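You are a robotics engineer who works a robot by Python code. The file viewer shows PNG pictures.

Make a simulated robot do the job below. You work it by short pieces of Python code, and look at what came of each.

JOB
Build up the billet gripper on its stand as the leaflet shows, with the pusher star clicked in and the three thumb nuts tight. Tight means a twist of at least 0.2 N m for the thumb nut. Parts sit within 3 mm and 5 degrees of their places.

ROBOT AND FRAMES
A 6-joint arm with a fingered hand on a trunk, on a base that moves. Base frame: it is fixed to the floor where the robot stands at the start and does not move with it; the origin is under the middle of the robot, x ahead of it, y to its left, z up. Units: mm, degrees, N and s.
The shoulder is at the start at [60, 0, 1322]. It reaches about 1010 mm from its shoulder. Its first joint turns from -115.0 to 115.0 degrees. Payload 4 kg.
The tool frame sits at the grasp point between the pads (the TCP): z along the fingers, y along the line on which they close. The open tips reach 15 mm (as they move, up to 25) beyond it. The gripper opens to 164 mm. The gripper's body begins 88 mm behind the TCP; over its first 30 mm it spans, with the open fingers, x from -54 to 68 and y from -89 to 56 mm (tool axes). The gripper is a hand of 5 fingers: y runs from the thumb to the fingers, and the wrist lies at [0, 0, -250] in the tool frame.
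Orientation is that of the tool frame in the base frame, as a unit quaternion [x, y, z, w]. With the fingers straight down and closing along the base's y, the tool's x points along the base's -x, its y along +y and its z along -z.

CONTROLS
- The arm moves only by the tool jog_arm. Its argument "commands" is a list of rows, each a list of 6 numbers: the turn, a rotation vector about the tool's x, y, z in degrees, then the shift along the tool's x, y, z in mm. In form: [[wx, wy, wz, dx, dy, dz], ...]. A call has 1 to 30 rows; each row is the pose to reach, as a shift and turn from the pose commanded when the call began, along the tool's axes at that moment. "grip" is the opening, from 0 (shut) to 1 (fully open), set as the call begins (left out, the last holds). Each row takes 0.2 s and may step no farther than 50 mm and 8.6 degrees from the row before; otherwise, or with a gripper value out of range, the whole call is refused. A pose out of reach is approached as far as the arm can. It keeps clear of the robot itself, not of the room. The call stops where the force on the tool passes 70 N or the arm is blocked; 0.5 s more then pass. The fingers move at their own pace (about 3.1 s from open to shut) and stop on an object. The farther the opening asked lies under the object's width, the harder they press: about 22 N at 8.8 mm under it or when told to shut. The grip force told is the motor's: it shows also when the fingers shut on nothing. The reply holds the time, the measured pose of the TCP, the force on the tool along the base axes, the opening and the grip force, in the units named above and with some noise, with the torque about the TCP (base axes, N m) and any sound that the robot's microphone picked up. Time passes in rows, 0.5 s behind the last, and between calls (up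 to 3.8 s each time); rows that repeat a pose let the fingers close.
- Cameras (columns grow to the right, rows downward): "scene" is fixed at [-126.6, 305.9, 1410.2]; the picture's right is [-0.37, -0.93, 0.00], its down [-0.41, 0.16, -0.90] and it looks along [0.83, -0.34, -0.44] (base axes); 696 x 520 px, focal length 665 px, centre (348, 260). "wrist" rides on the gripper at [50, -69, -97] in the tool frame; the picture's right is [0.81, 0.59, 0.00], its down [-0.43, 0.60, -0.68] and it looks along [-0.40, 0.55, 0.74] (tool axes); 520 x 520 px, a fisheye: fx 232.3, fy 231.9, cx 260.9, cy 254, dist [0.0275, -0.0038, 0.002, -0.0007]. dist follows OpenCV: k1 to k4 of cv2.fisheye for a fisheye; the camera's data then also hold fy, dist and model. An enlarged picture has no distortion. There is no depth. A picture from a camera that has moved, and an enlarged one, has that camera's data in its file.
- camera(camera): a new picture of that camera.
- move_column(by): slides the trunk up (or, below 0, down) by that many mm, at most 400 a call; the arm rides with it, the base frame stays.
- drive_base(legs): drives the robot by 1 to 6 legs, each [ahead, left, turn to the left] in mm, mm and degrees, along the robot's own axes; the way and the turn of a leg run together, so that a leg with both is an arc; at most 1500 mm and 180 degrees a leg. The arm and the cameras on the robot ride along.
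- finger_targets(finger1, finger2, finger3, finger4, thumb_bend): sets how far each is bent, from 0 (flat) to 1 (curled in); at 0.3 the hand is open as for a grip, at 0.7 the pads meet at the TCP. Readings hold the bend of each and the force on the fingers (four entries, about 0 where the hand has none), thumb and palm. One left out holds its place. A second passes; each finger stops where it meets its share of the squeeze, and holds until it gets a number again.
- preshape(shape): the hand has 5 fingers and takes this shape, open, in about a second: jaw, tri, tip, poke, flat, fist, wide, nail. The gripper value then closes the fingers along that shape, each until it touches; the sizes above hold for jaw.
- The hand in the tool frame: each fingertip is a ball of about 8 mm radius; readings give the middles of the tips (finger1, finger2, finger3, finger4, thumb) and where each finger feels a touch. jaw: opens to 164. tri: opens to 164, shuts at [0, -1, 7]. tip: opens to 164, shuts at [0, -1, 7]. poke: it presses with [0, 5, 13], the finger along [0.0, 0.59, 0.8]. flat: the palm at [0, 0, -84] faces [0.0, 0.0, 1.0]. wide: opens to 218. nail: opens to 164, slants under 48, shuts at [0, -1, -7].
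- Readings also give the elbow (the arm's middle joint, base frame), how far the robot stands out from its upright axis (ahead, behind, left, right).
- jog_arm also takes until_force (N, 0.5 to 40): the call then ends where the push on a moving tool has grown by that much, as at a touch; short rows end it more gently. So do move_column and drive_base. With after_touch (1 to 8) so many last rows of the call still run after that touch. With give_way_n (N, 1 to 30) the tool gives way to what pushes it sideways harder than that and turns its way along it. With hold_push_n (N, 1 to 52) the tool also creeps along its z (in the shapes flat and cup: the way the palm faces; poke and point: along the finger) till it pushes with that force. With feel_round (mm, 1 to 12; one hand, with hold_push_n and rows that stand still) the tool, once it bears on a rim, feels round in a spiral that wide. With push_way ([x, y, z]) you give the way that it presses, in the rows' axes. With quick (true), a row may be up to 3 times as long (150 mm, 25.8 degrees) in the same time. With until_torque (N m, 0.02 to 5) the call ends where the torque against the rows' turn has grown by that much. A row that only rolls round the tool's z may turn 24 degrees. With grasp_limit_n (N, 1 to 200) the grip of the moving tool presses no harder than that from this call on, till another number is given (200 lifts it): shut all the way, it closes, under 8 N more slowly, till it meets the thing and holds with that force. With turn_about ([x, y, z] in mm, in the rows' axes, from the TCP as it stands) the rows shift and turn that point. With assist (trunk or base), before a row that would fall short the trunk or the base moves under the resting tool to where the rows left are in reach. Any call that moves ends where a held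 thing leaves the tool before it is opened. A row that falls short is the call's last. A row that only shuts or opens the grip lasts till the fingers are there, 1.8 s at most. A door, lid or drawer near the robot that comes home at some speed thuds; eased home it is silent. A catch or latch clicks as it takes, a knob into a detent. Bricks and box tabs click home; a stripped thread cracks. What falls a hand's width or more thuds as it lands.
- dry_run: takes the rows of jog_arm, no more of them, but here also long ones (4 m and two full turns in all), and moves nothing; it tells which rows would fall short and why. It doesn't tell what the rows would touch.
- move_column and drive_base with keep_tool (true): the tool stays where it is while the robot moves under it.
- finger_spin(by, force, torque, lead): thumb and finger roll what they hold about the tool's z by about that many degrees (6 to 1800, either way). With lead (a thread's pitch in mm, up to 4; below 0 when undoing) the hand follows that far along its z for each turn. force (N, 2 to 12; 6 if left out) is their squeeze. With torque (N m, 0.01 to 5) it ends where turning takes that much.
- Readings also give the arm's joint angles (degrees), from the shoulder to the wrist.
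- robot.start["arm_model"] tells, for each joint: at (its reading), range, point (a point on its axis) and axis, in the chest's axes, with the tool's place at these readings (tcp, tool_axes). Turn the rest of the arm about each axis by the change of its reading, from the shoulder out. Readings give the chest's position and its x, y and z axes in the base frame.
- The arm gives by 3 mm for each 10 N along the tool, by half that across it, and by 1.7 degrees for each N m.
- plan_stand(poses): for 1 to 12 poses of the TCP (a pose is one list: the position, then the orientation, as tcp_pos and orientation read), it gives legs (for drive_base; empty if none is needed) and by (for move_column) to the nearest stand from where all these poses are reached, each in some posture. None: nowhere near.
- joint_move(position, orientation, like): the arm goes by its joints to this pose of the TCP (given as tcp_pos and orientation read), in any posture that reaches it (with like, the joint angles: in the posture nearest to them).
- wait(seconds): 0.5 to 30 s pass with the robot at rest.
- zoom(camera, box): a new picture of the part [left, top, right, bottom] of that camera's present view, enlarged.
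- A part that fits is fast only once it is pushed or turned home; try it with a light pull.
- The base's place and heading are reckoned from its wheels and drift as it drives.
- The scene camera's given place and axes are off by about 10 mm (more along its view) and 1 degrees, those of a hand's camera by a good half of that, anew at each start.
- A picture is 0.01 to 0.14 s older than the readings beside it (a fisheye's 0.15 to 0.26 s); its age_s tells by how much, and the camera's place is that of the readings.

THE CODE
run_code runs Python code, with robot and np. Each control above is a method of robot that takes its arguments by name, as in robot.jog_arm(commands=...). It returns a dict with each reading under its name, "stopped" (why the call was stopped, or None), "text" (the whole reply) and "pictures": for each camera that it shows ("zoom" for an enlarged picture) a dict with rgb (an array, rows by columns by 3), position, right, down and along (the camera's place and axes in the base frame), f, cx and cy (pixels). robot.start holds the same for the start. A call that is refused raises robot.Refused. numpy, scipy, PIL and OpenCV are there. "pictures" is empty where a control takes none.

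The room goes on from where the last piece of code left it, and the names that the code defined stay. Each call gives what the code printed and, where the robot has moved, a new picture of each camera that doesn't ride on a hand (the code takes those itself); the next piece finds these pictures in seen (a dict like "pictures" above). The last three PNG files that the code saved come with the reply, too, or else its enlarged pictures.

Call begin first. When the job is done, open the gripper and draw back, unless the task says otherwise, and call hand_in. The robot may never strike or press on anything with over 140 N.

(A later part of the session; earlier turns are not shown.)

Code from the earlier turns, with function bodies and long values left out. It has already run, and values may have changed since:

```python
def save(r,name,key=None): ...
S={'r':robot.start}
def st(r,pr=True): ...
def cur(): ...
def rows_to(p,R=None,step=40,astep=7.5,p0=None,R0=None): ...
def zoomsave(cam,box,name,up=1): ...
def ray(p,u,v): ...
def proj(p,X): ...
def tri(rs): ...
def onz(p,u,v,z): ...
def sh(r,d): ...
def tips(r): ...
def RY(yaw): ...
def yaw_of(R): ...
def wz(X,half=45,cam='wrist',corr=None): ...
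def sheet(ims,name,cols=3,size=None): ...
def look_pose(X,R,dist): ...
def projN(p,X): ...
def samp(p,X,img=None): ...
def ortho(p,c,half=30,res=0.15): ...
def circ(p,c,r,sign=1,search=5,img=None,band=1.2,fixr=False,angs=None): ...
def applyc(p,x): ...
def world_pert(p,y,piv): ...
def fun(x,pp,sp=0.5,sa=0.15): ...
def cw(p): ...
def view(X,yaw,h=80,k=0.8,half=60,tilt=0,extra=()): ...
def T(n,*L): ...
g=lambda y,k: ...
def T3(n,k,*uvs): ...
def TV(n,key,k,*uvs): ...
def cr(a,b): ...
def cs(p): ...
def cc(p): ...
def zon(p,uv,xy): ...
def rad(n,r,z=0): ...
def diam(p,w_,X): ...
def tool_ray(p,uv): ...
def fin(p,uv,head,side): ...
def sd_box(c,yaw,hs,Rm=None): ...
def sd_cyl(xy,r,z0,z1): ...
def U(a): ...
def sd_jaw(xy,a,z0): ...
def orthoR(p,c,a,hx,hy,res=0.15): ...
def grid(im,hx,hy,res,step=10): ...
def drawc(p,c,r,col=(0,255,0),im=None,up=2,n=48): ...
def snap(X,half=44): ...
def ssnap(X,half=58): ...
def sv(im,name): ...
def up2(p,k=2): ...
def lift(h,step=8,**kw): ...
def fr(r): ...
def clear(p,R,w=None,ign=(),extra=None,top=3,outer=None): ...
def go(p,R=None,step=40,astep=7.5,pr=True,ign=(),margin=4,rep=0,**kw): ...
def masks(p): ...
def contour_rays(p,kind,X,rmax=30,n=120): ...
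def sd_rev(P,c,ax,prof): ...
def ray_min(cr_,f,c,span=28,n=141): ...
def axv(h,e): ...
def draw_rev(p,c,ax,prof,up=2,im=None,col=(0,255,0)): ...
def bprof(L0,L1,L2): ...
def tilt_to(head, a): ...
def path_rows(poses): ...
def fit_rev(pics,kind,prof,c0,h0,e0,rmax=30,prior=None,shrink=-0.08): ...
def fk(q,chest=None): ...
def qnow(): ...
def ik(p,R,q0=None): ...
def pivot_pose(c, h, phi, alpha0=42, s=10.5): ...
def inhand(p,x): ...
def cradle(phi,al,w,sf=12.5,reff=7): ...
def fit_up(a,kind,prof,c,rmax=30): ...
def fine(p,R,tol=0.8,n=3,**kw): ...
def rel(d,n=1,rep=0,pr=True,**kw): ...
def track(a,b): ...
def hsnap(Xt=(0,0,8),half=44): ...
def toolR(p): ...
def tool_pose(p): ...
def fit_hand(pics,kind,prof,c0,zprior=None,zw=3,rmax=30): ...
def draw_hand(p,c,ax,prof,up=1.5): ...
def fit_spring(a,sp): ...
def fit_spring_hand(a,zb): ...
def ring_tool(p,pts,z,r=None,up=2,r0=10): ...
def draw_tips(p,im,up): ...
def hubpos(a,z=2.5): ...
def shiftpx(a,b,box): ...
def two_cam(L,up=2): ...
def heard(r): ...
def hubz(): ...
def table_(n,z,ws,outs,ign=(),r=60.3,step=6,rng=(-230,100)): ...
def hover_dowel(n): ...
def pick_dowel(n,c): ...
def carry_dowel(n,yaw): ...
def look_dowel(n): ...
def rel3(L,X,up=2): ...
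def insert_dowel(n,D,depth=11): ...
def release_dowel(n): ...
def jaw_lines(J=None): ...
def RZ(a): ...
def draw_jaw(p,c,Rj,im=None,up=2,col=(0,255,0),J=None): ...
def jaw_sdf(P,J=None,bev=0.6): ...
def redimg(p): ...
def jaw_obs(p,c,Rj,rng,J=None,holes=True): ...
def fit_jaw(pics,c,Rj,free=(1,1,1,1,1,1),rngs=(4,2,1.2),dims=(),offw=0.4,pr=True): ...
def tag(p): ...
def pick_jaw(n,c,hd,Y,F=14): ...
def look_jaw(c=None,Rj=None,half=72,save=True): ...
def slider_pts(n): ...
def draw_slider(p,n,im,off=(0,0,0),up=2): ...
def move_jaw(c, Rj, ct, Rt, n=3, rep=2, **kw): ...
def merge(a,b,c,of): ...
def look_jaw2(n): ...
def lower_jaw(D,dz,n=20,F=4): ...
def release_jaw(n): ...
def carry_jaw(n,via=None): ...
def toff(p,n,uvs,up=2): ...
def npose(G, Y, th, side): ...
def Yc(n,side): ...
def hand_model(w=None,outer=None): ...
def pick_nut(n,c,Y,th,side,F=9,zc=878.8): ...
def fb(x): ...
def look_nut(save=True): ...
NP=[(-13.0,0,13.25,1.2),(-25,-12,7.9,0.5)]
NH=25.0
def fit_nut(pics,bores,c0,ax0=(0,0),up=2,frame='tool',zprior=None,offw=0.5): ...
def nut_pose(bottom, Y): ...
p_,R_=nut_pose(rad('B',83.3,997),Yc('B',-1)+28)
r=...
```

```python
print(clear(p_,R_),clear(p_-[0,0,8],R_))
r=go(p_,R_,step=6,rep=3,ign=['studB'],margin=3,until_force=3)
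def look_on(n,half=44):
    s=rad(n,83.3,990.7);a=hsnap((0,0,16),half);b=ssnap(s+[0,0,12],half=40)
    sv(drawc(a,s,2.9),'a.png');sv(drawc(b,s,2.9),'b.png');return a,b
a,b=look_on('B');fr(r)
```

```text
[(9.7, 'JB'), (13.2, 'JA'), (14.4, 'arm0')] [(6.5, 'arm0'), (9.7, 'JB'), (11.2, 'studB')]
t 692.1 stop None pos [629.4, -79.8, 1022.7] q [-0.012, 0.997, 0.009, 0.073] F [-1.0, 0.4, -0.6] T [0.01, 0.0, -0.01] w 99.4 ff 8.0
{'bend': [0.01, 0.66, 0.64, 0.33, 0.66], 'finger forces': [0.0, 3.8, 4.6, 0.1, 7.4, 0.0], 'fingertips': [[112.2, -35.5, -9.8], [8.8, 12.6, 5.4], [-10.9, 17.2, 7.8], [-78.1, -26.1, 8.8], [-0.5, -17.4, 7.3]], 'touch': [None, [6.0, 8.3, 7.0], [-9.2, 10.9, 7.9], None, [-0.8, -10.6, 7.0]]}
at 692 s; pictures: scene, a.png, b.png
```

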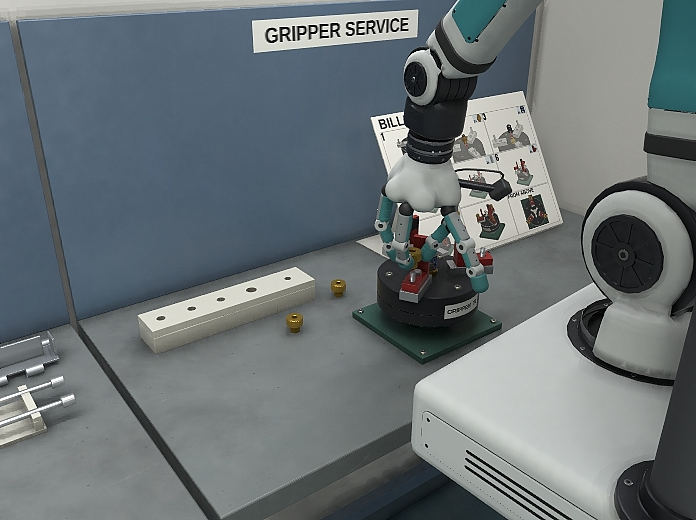

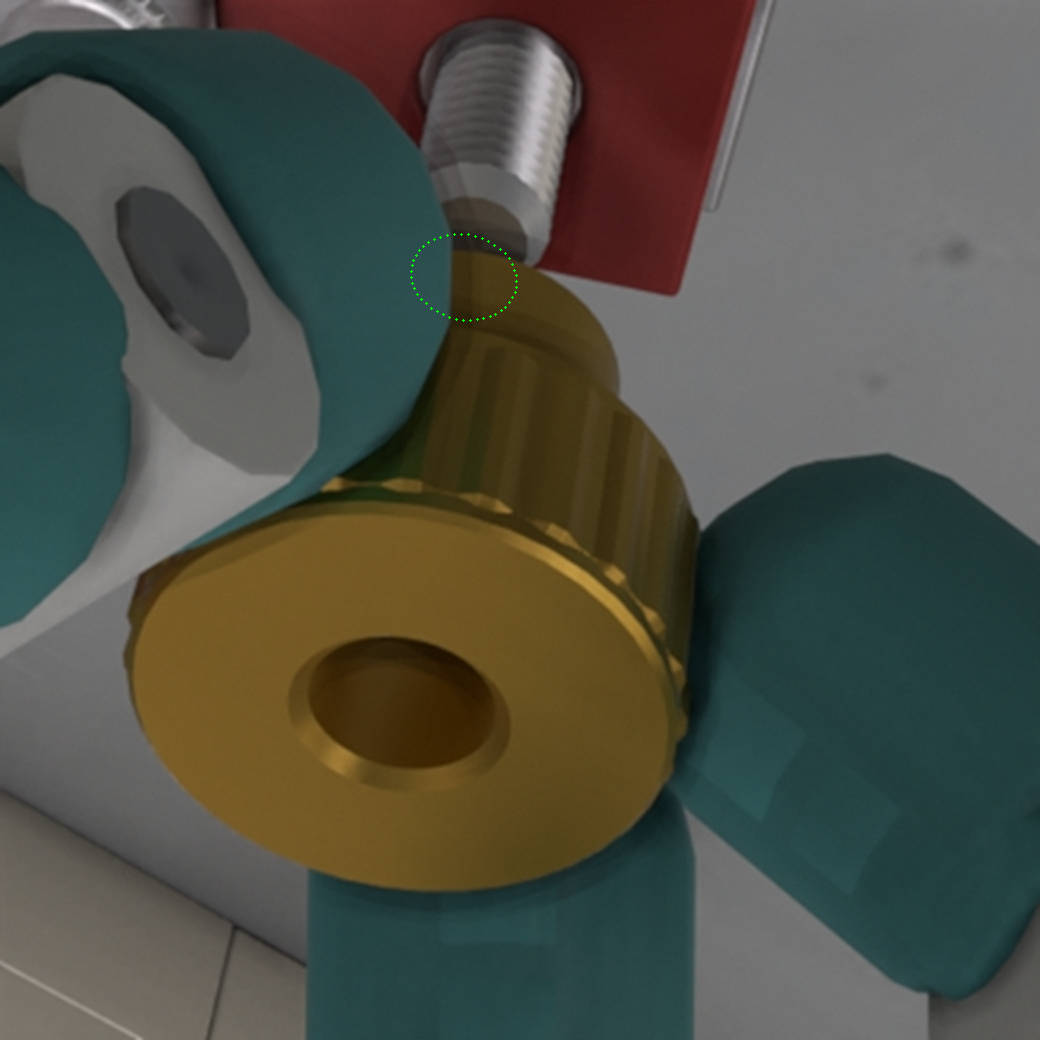

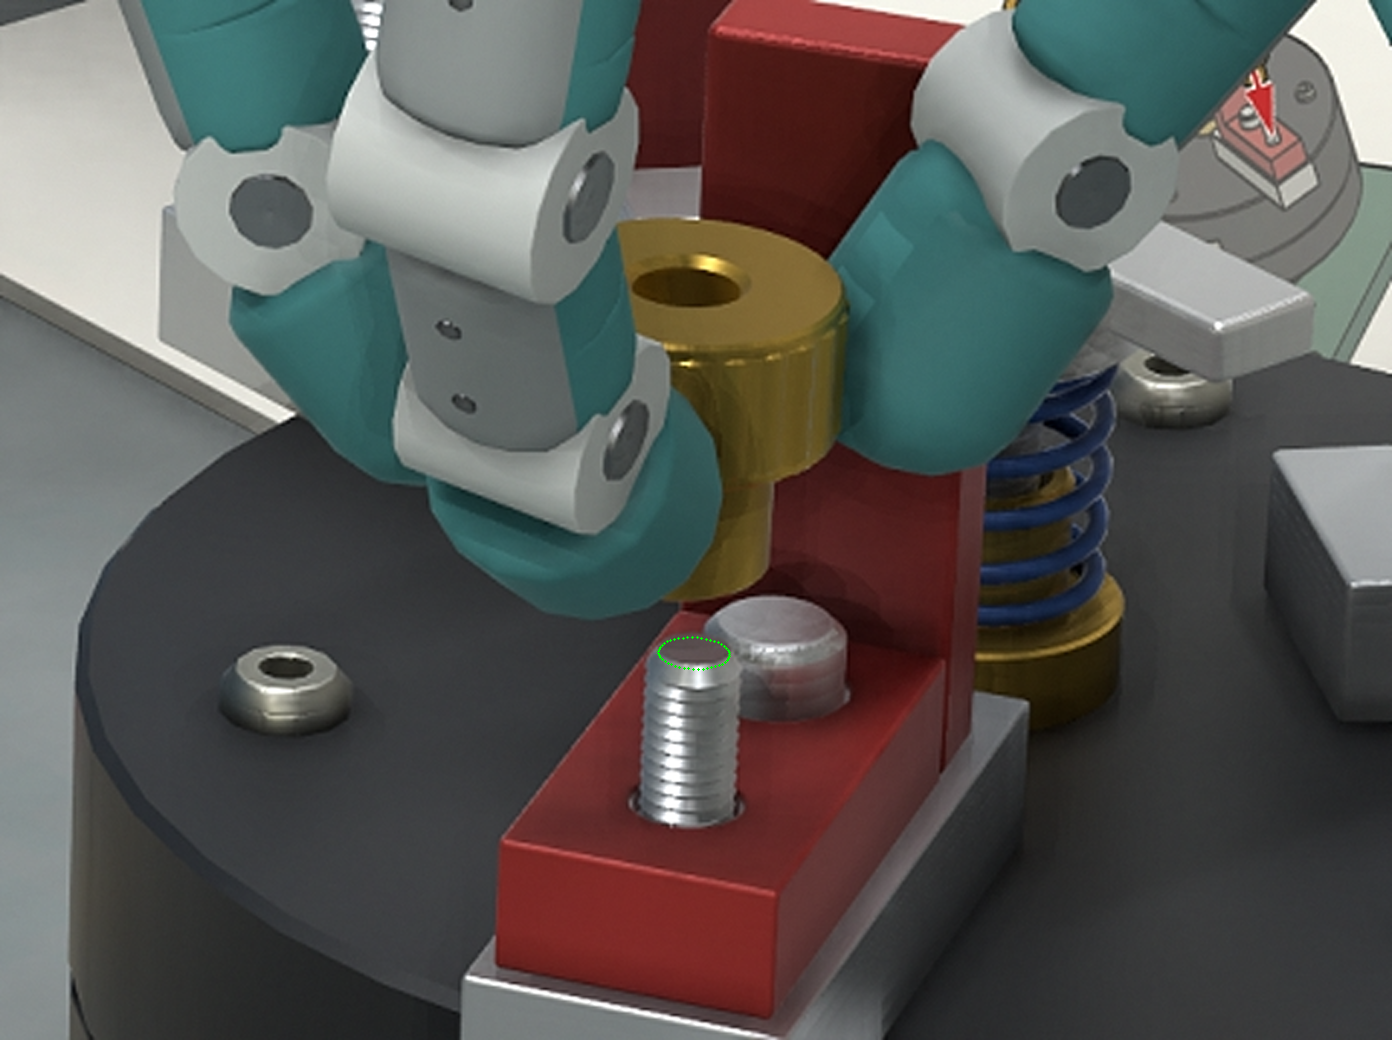

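```python
def nut_vs_stud(n,a,b,bores,studs):
    nc,nax,of=fit_nut([a,b],bores,S['nc'],ax0=S['nax'][:2]*57.3,zprior=S['nc'][2],offw=0.1)
    t,R=tool_pose(a);ax=R.apply(nax);print('axis world deg',(ax[:2]*57.3).round(1))
    L=[]
    for i,p in enumerate((a,b)):
        B=t+R.apply(nc+of[i]-NH*nax);L.append((p,projN(cc(p),B)*2,studs[i]));print('bottom px',L[-1][1].round())
    D=rel3(L,rad(n,83.3,990.7))
    sheet([draw_rev(a,t+R.apply(nc),ax,NP,up=1.4),draw_rev(b,t+R.apply(nc+of[1]),ax,NP,up=1.4)[:,150:850]],'c.png',2)
    return D,ax,t+R.apply(nc-NH*nax)
D,axw,B=nut_vs_stud('B',a,b,[(399.5,713),(686,278)],[(476,242),(693,652)])
```

```text
nut c [ 24.49 -33.38 -57.91] lean [-33.5  23.7] offs,sh [-0.   -0.    0.   -4.4  60.48 88.35 -7.5  50.46] med 0.55
axis world deg [19.7 18.9]
bottom px [ 605. -136.]
bottom px [844. 590.]
part-target [-15.26 -11.84   6.18] res 9.62
at 692 s; pictures: c.png
```

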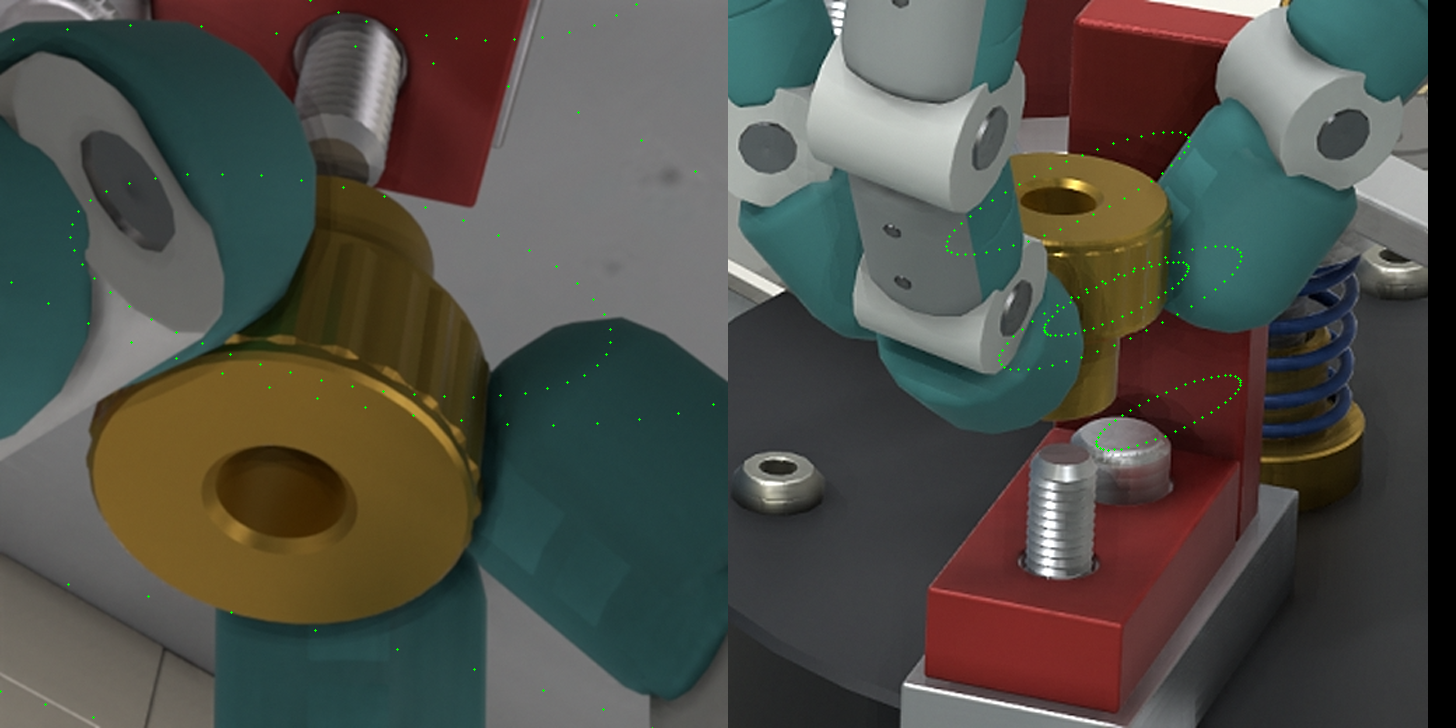

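```python
_m0=masks
def masks(p):
    m=_m0(p);im=p['rgb'].astype(float);R_,G,B=im[...,0],im[...,1],im[...,2];s=R_+G+B+30
    m['brass']=np.minimum(np.minimum((G-B)/s-0.075,(G/(R_+3)-0.42)*0.5),(R_-B)/s-0.10);return m
D,axw,B=nut_vs_stud('B',a,b,[(399.5,713),(686,278)],[(476,242),(693,652)])
```

```text
nut c [-3.14  0.04 -0.43] lean [-8.3  0.9] offs,sh [-0.    0.    0.   -0.01 -1.    2.01 -1.11  0.01] med 0.01
axis world deg [-0.2 -0.1]
bottom px [469. 373.]
bottom px [670. 560.]
part-target [0.67 2.13 8.46] res 0.05
at 692 s; pictures: c.png
```

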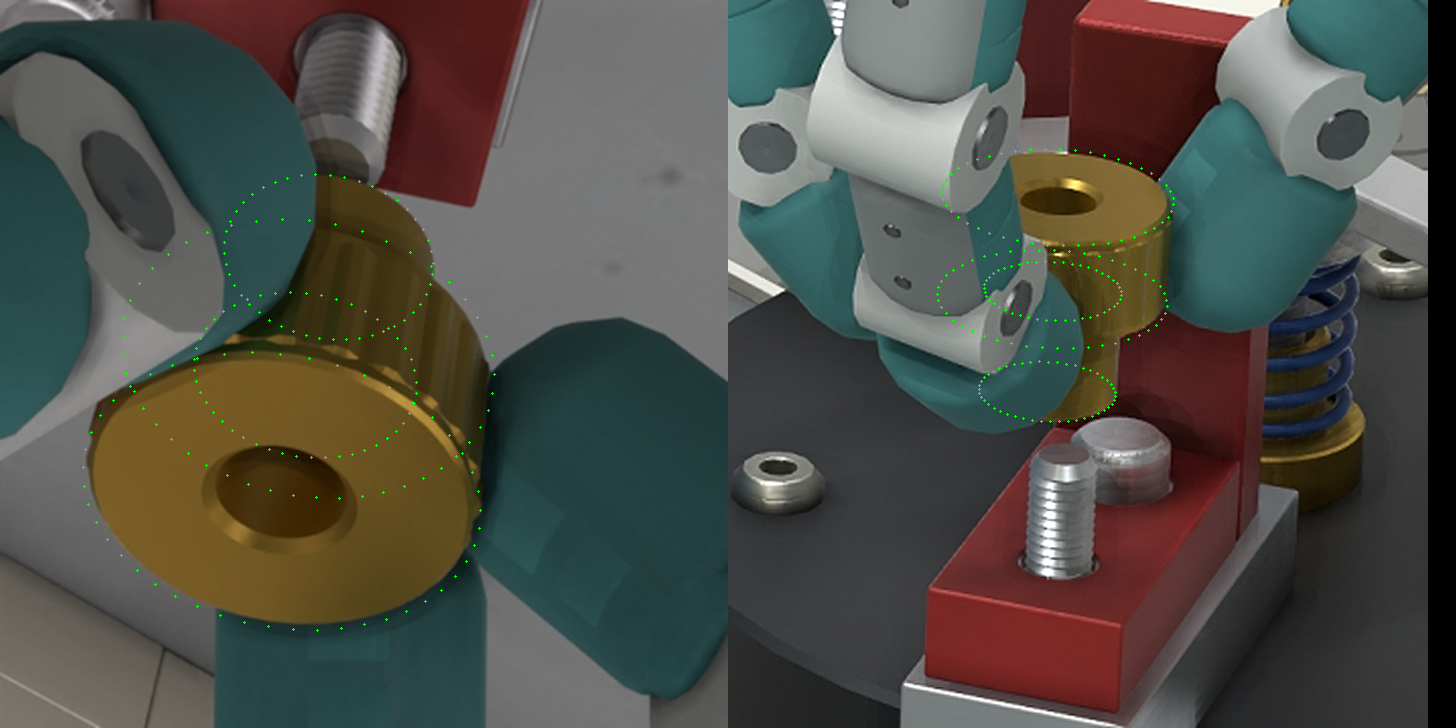

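```python
r=rel([-D[0],-D[1],-(D[2]-3.5)],3,rep=3,until_force=3)
a,b=look_on('B')
```

```text
t 693.5 stop None pos [630.5, -82.6, 1016.7] q [-0.012, 0.997, 0.009, 0.073] F [-0.3, -0.9, -0.8] T [-0.05, -0.02, 0.02] w 99.4 ff 7.9
at 694 s; pictures: scene, a.png, b.png
```

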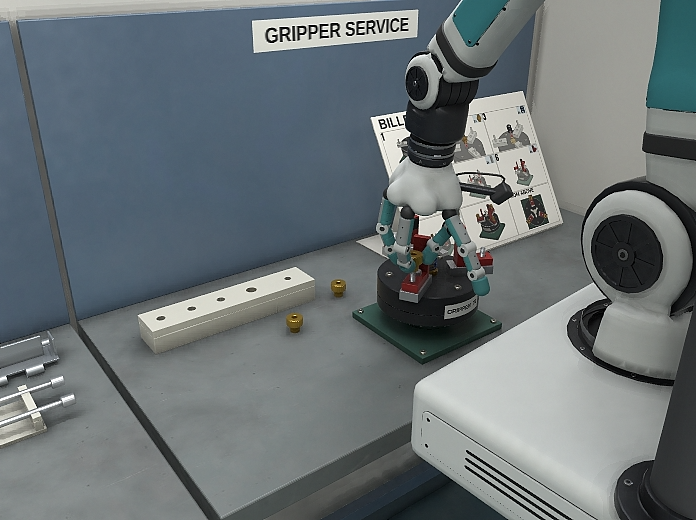

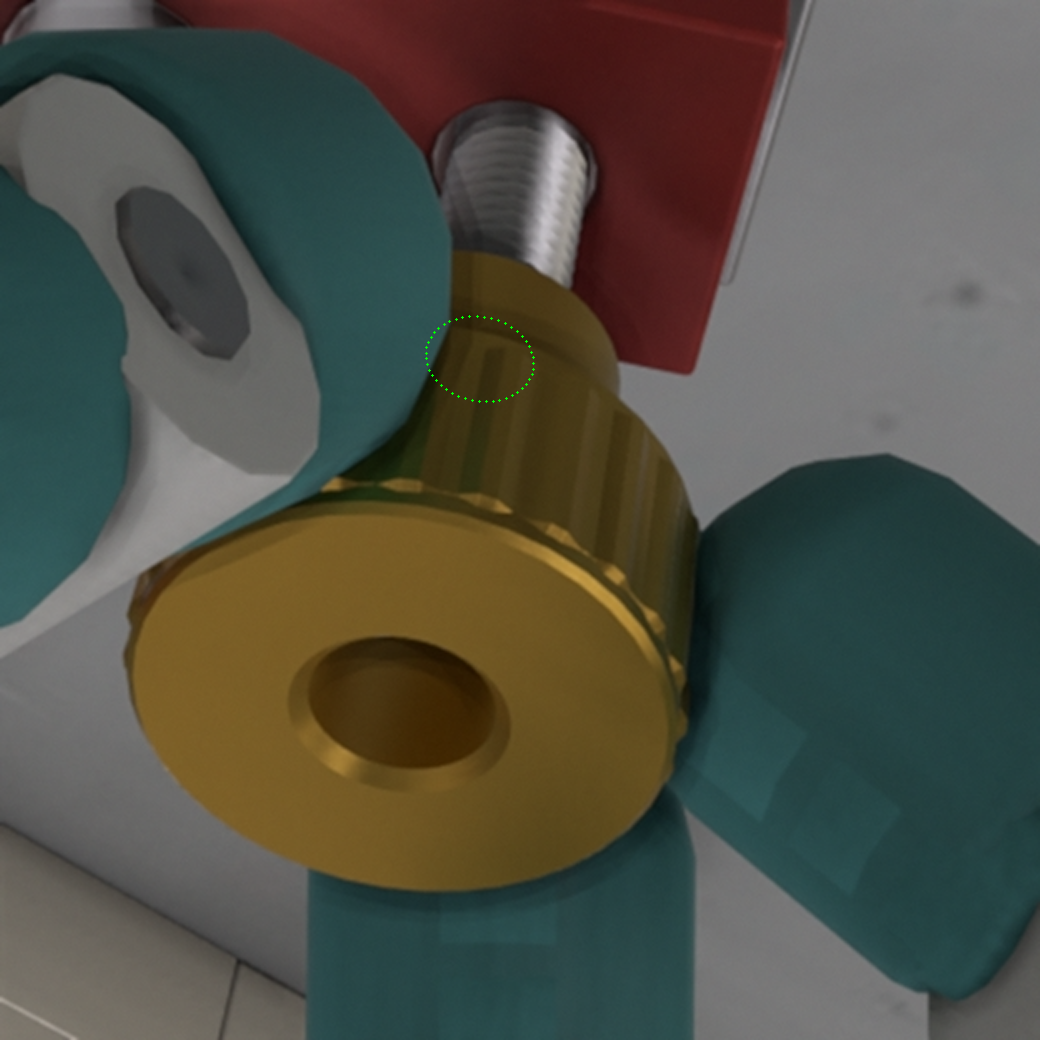

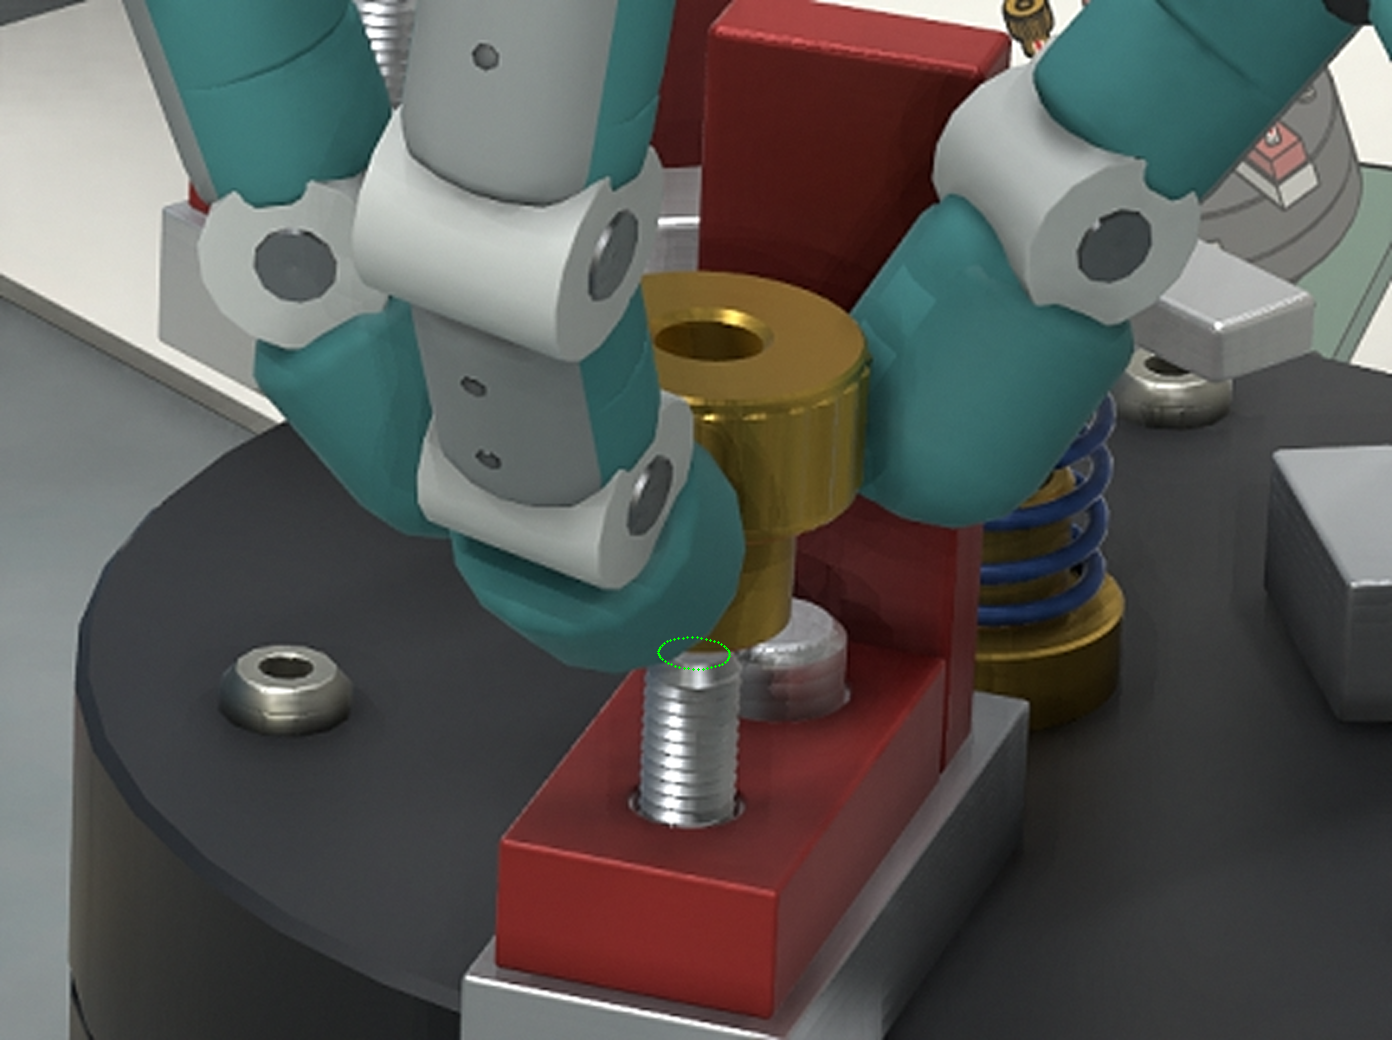

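```python
D=rel3([(a,(469,373),(490,330)),(b,(693,614),(693,652))],rad('B',83.3,990.7))
def lower_nut(D,dz,n=16,F=2):
    p,R=cur();rows=[]
    for k in range(1,n+1):
        d=np.array([-D[0]*min(1,k/2),-D[1]*min(1,k/2),-dz*k/n]);rows.append([0,0,0,*map(float,R.inv().apply(d))])
    r=st(robot.jog_arm(commands=rows,until_force=F));fr(r);print(heard(r));return r
r=lower_nut(D,9.5)
a,b=look_on('B')
```

```text
part-target [ 0.75 -0.15  3.16] res 0.1
t 696.9 stop None pos [628.9, -82.2, 1008.3] q [-0.012, 0.997, 0.009, 0.072] F [-0.5, 0.1, -0.9] T [-0.03, -0.01, 0.03] w 99.4 ff 8.1
{'bend': [0.01, 0.66, 0.64, 0.33, 0.66], 'finger forces': [0.1, 3.9, 4.6, 0.0, 7.3, 0.1], 'fingertips': [[112.2, -35.5, -9.8], [8.8, 12.6, 5.4], [-10.9, 17.2, 7.8], [-78.1, -26.1, 8.8], [-0.5, -17.4, 7.3]], 'touch': [None, [5.8, 8.0, 6.8], [-9.0, 11.3, 8.4], None, [-1.4, -11.3, 6.8]]}
[]
at 697 s; pictures: scene, a.png, b.png
```

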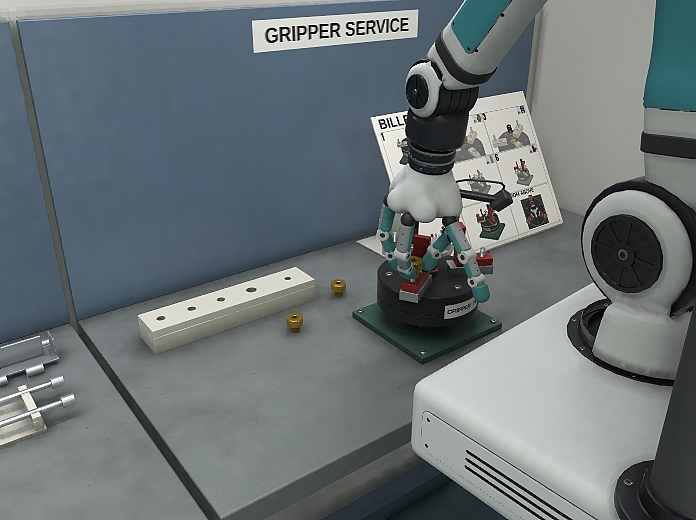

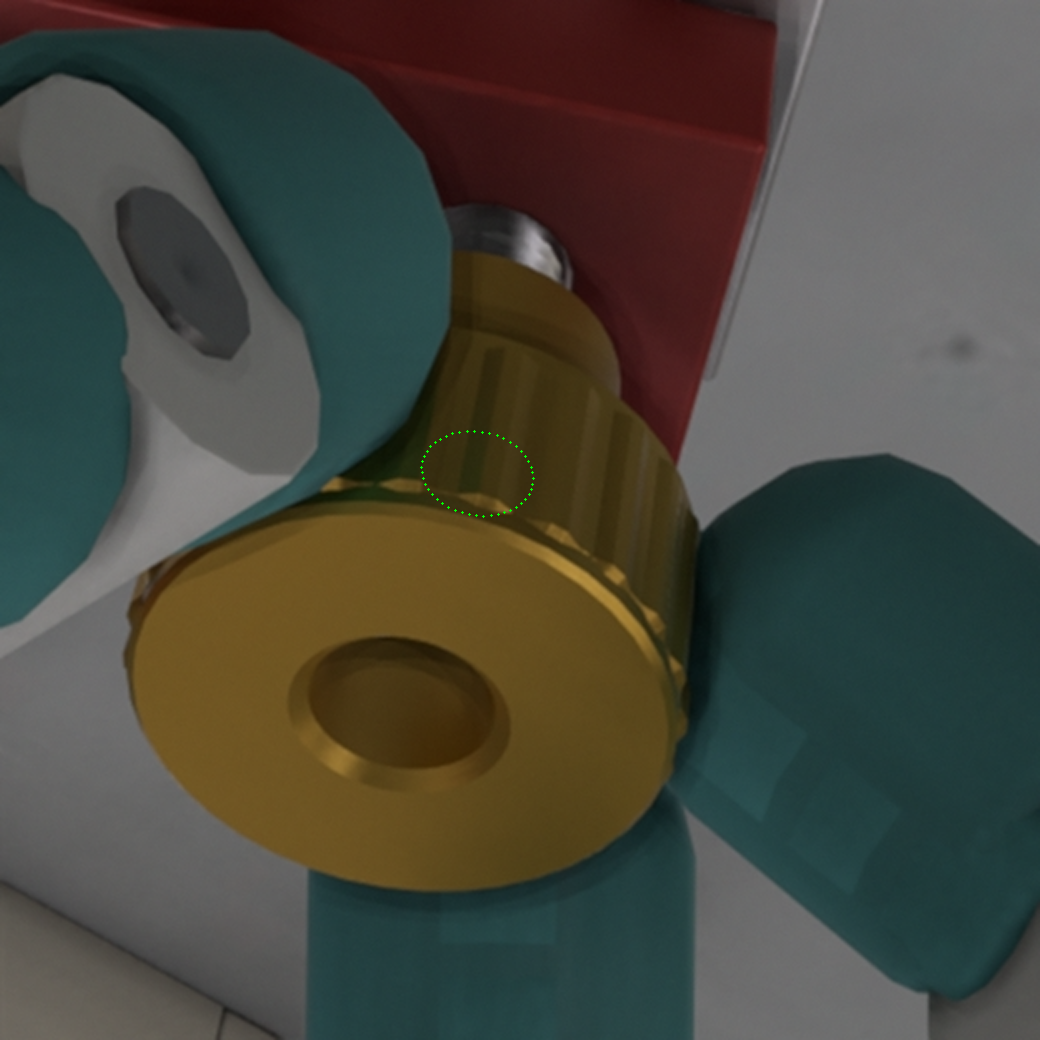

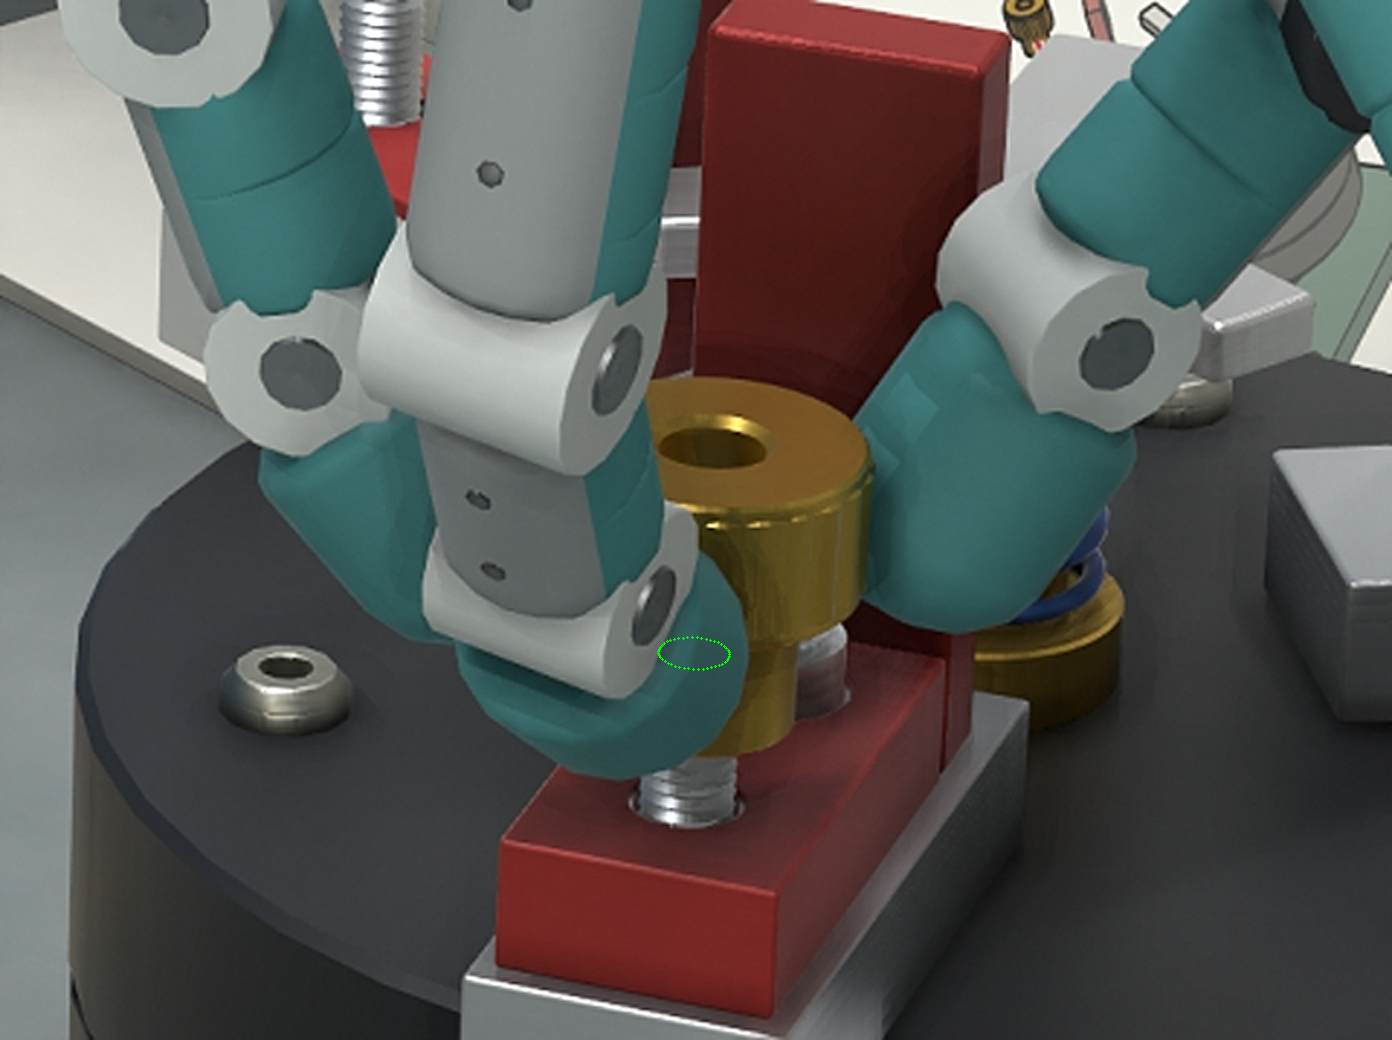

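```python
p,R=cur();print(clear(p,R),clear(p,R,36))
r=st(robot.finger_targets(finger2=0.61,finger3=0.60,thumb_bend=0.61));fr(r);print(heard(r));S['extra']=None
r=st(robot.wait(seconds=1),False);fr(r);print(heard(r))
a,b=look_on('B')
```

```text
[(1.4, 'arm0'), (7.8, 'studB'), (10.7, 'JB')] [(1.4, 'arm0'), (10.8, 'JB'), (13.1, 'JA')]
t 698.2 stop None pos [628.8, -82.1, 1007.8] q [-0.012, 0.997, 0.009, 0.073] F [0.2, 0.3, -0.9] T [0.02, 0.01, 0.0] w 98.3 ff 0.1
{'bend': [0.01, 0.62, 0.6, 0.37, 0.61], 'finger forces': [0.0, 0.0, 0.1, 0.0, 0.1, 0.1], 'fingertips': [[112.2, -35.5, -9.8], [13.6, 20.0, 7.4], [-15.7, 23.1, 8.2], [-70.8, -23.3, 8.7], [0.1, -27.0, 6.9]], 'touch': None}
[]
{'bend': [0.01, 0.61, 0.6, 0.39, 0.61], 'finger forces': [0.1, 0.0, 0.1, 0.1, 0.0, 0.1], 'fingertips': [[112.2, -35.5, -9.8], [15.2, 21.4, 6.4], [-16.7, 23.9, 6.6], [-66.5, -21.4, 9.2], [0.1, -27.0, 6.9]], 'touch': None}
[]
at 699 s; pictures: scene, a.png, b.png
```

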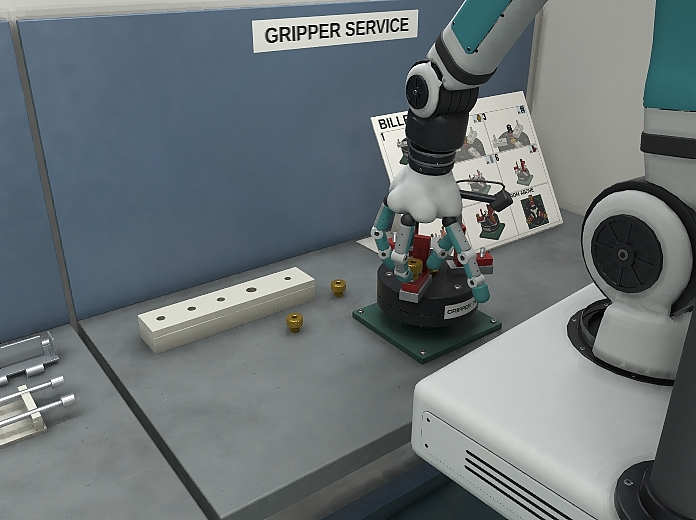

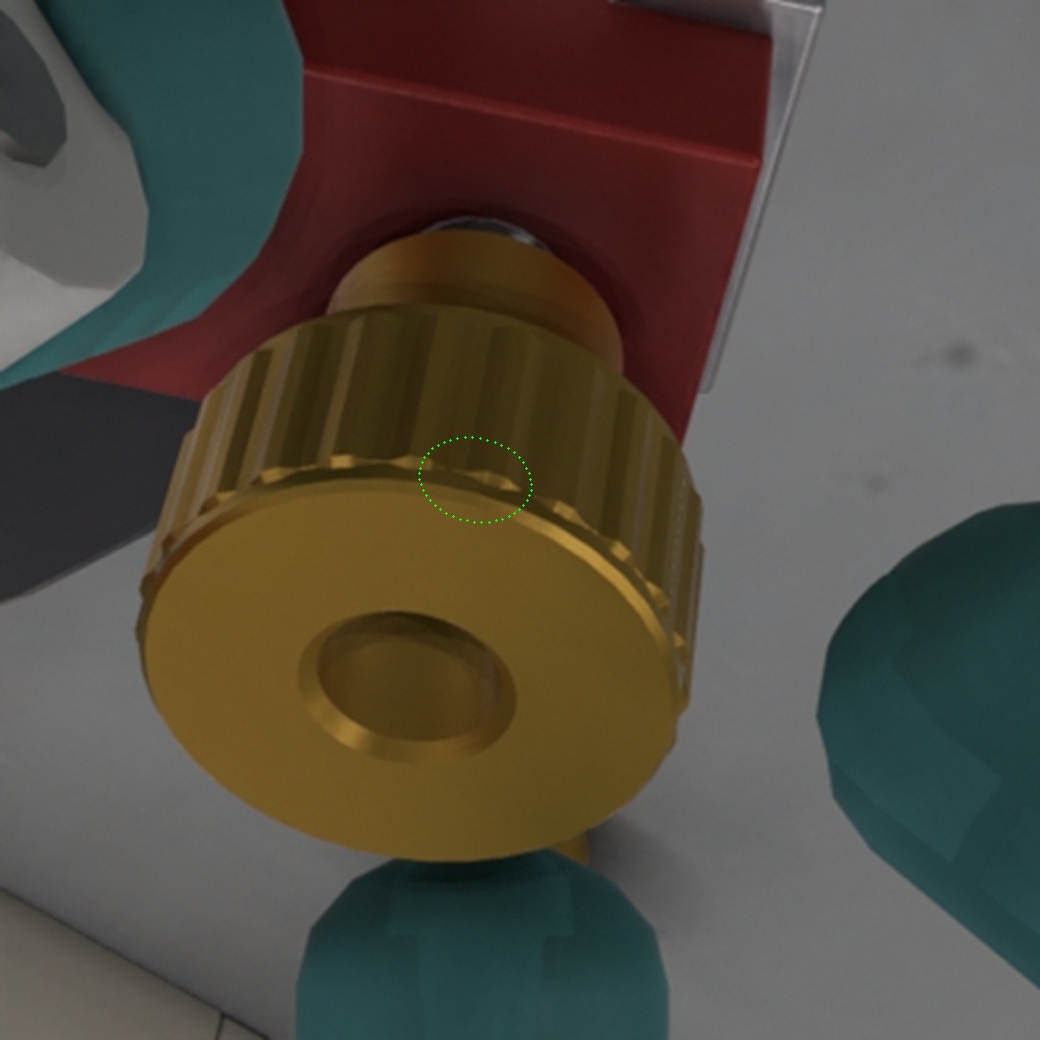

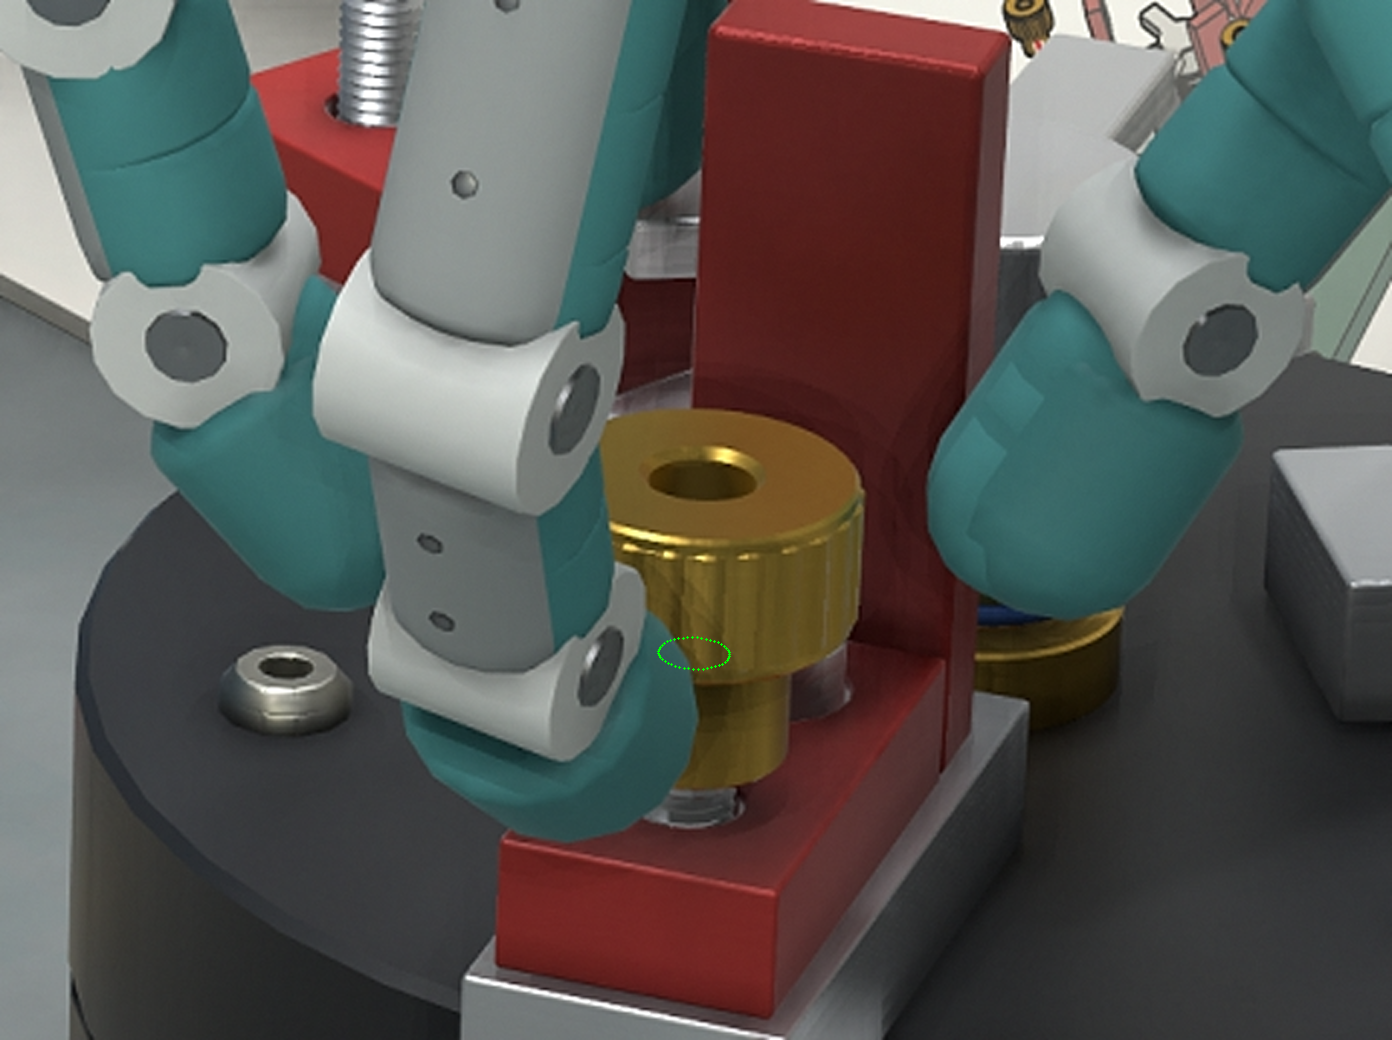

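```python
def nut_top(n,b,uv,up=2):
    o,d=ray(cc(b),uv[0]/up,uv[1]/up);s=rad(n,83.3,0);t=((s-o)[:2]@d[:2])/(d[:2]@d[:2]);X=o+d*t;return X[2],np.linalg.norm((X-s)[:2])
print(nut_top('B',b,(703,472)))
rel([0,0,16],4,pr=False)
r=st(robot.finger_targets(finger4=0.30),False);r=st(robot.wait(seconds=2.5),False);fr(r)
N=dict(n='B',side=-1,th=15,top=1006.3,dl=28,off=np.zeros(3))
def gpose(dl,dz=0):
    return npose(rad(N['n'],83.3,N['top']-6.5+dz)+N['off'],Yc(N['n'],N['side'])+dl,N['th'],N['side'])
for top in (1006.3,1001.6):
    print([clear(*gpose(dl,top-N['top']),w_,['studB'],top=1)[0] for dl in range(-28,29,7) for w_ in(38,)])
r=go(*gpose(28,14),step=5,astep=3,pr=False,ign=['studB'])
r=go(*gpose(28),step=4,astep=3,rep=3,ign=['studB'],until_force=3);fr(r)
a,b=look_on('B')
```

```text
(np.float64(1007.2005087926984), np.float64(0.05992355337156833))
{'bend': [0.01, 0.61, 0.6, 0.33, 0.61], 'finger forces': [0.0, 0.1, 0.1, 0.1, 0.0, 0.0], 'fingertips': [[112.2, -35.5, -9.8], [15.2, 21.4, 6.4], [-16.7, 23.9, 6.6], [-78.1, -25.4, 7.7], [0.1, -27.0, 6.9]], 'touch': None}
[(8.0, 'JB'), (8.7, 'arm1'), (8.7, 'arm1'), (8.7, 'arm1'), (8.7, 'hub'), (8.7, 'arm0'), (8.7, 'arm0'), (8.7, 'arm0'), (7.6, 'JB')]
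[(4.8, 'arm1'), (4.0, 'arm1'), (4.0, 'arm1'), (4.0, 'arm1'), (4.0, 'hub'), (4.0, 'arm0'), (4.0, 'arm0'), (4.0, 'arm0'), (4.5, 'arm0')]
t 707.4 stop None pos [631.3, -81.7, 1006.4] q [-0.014, 0.991, 0.002, 0.129] F [-0.3, 0.5, 0.2] T [0.02, 0.0, -0.03] w 98.3 ff 0.1
{'bend': [0.01, 0.61, 0.6, 0.3, 0.61], 'finger forces': [0.1, 0.1, 0.0, 0.1, 0.0, 0.0], 'fingertips': [[112.2, -35.5, -9.8], [15.2, 21.4, 6.4], [-16.7, 23.9, 6.6], [-86.4, -28.3, 7.0], [0.1, -27.0, 6.9]], 'touch': None}
at 707 s; pictures: scene, a.png, b.png
```

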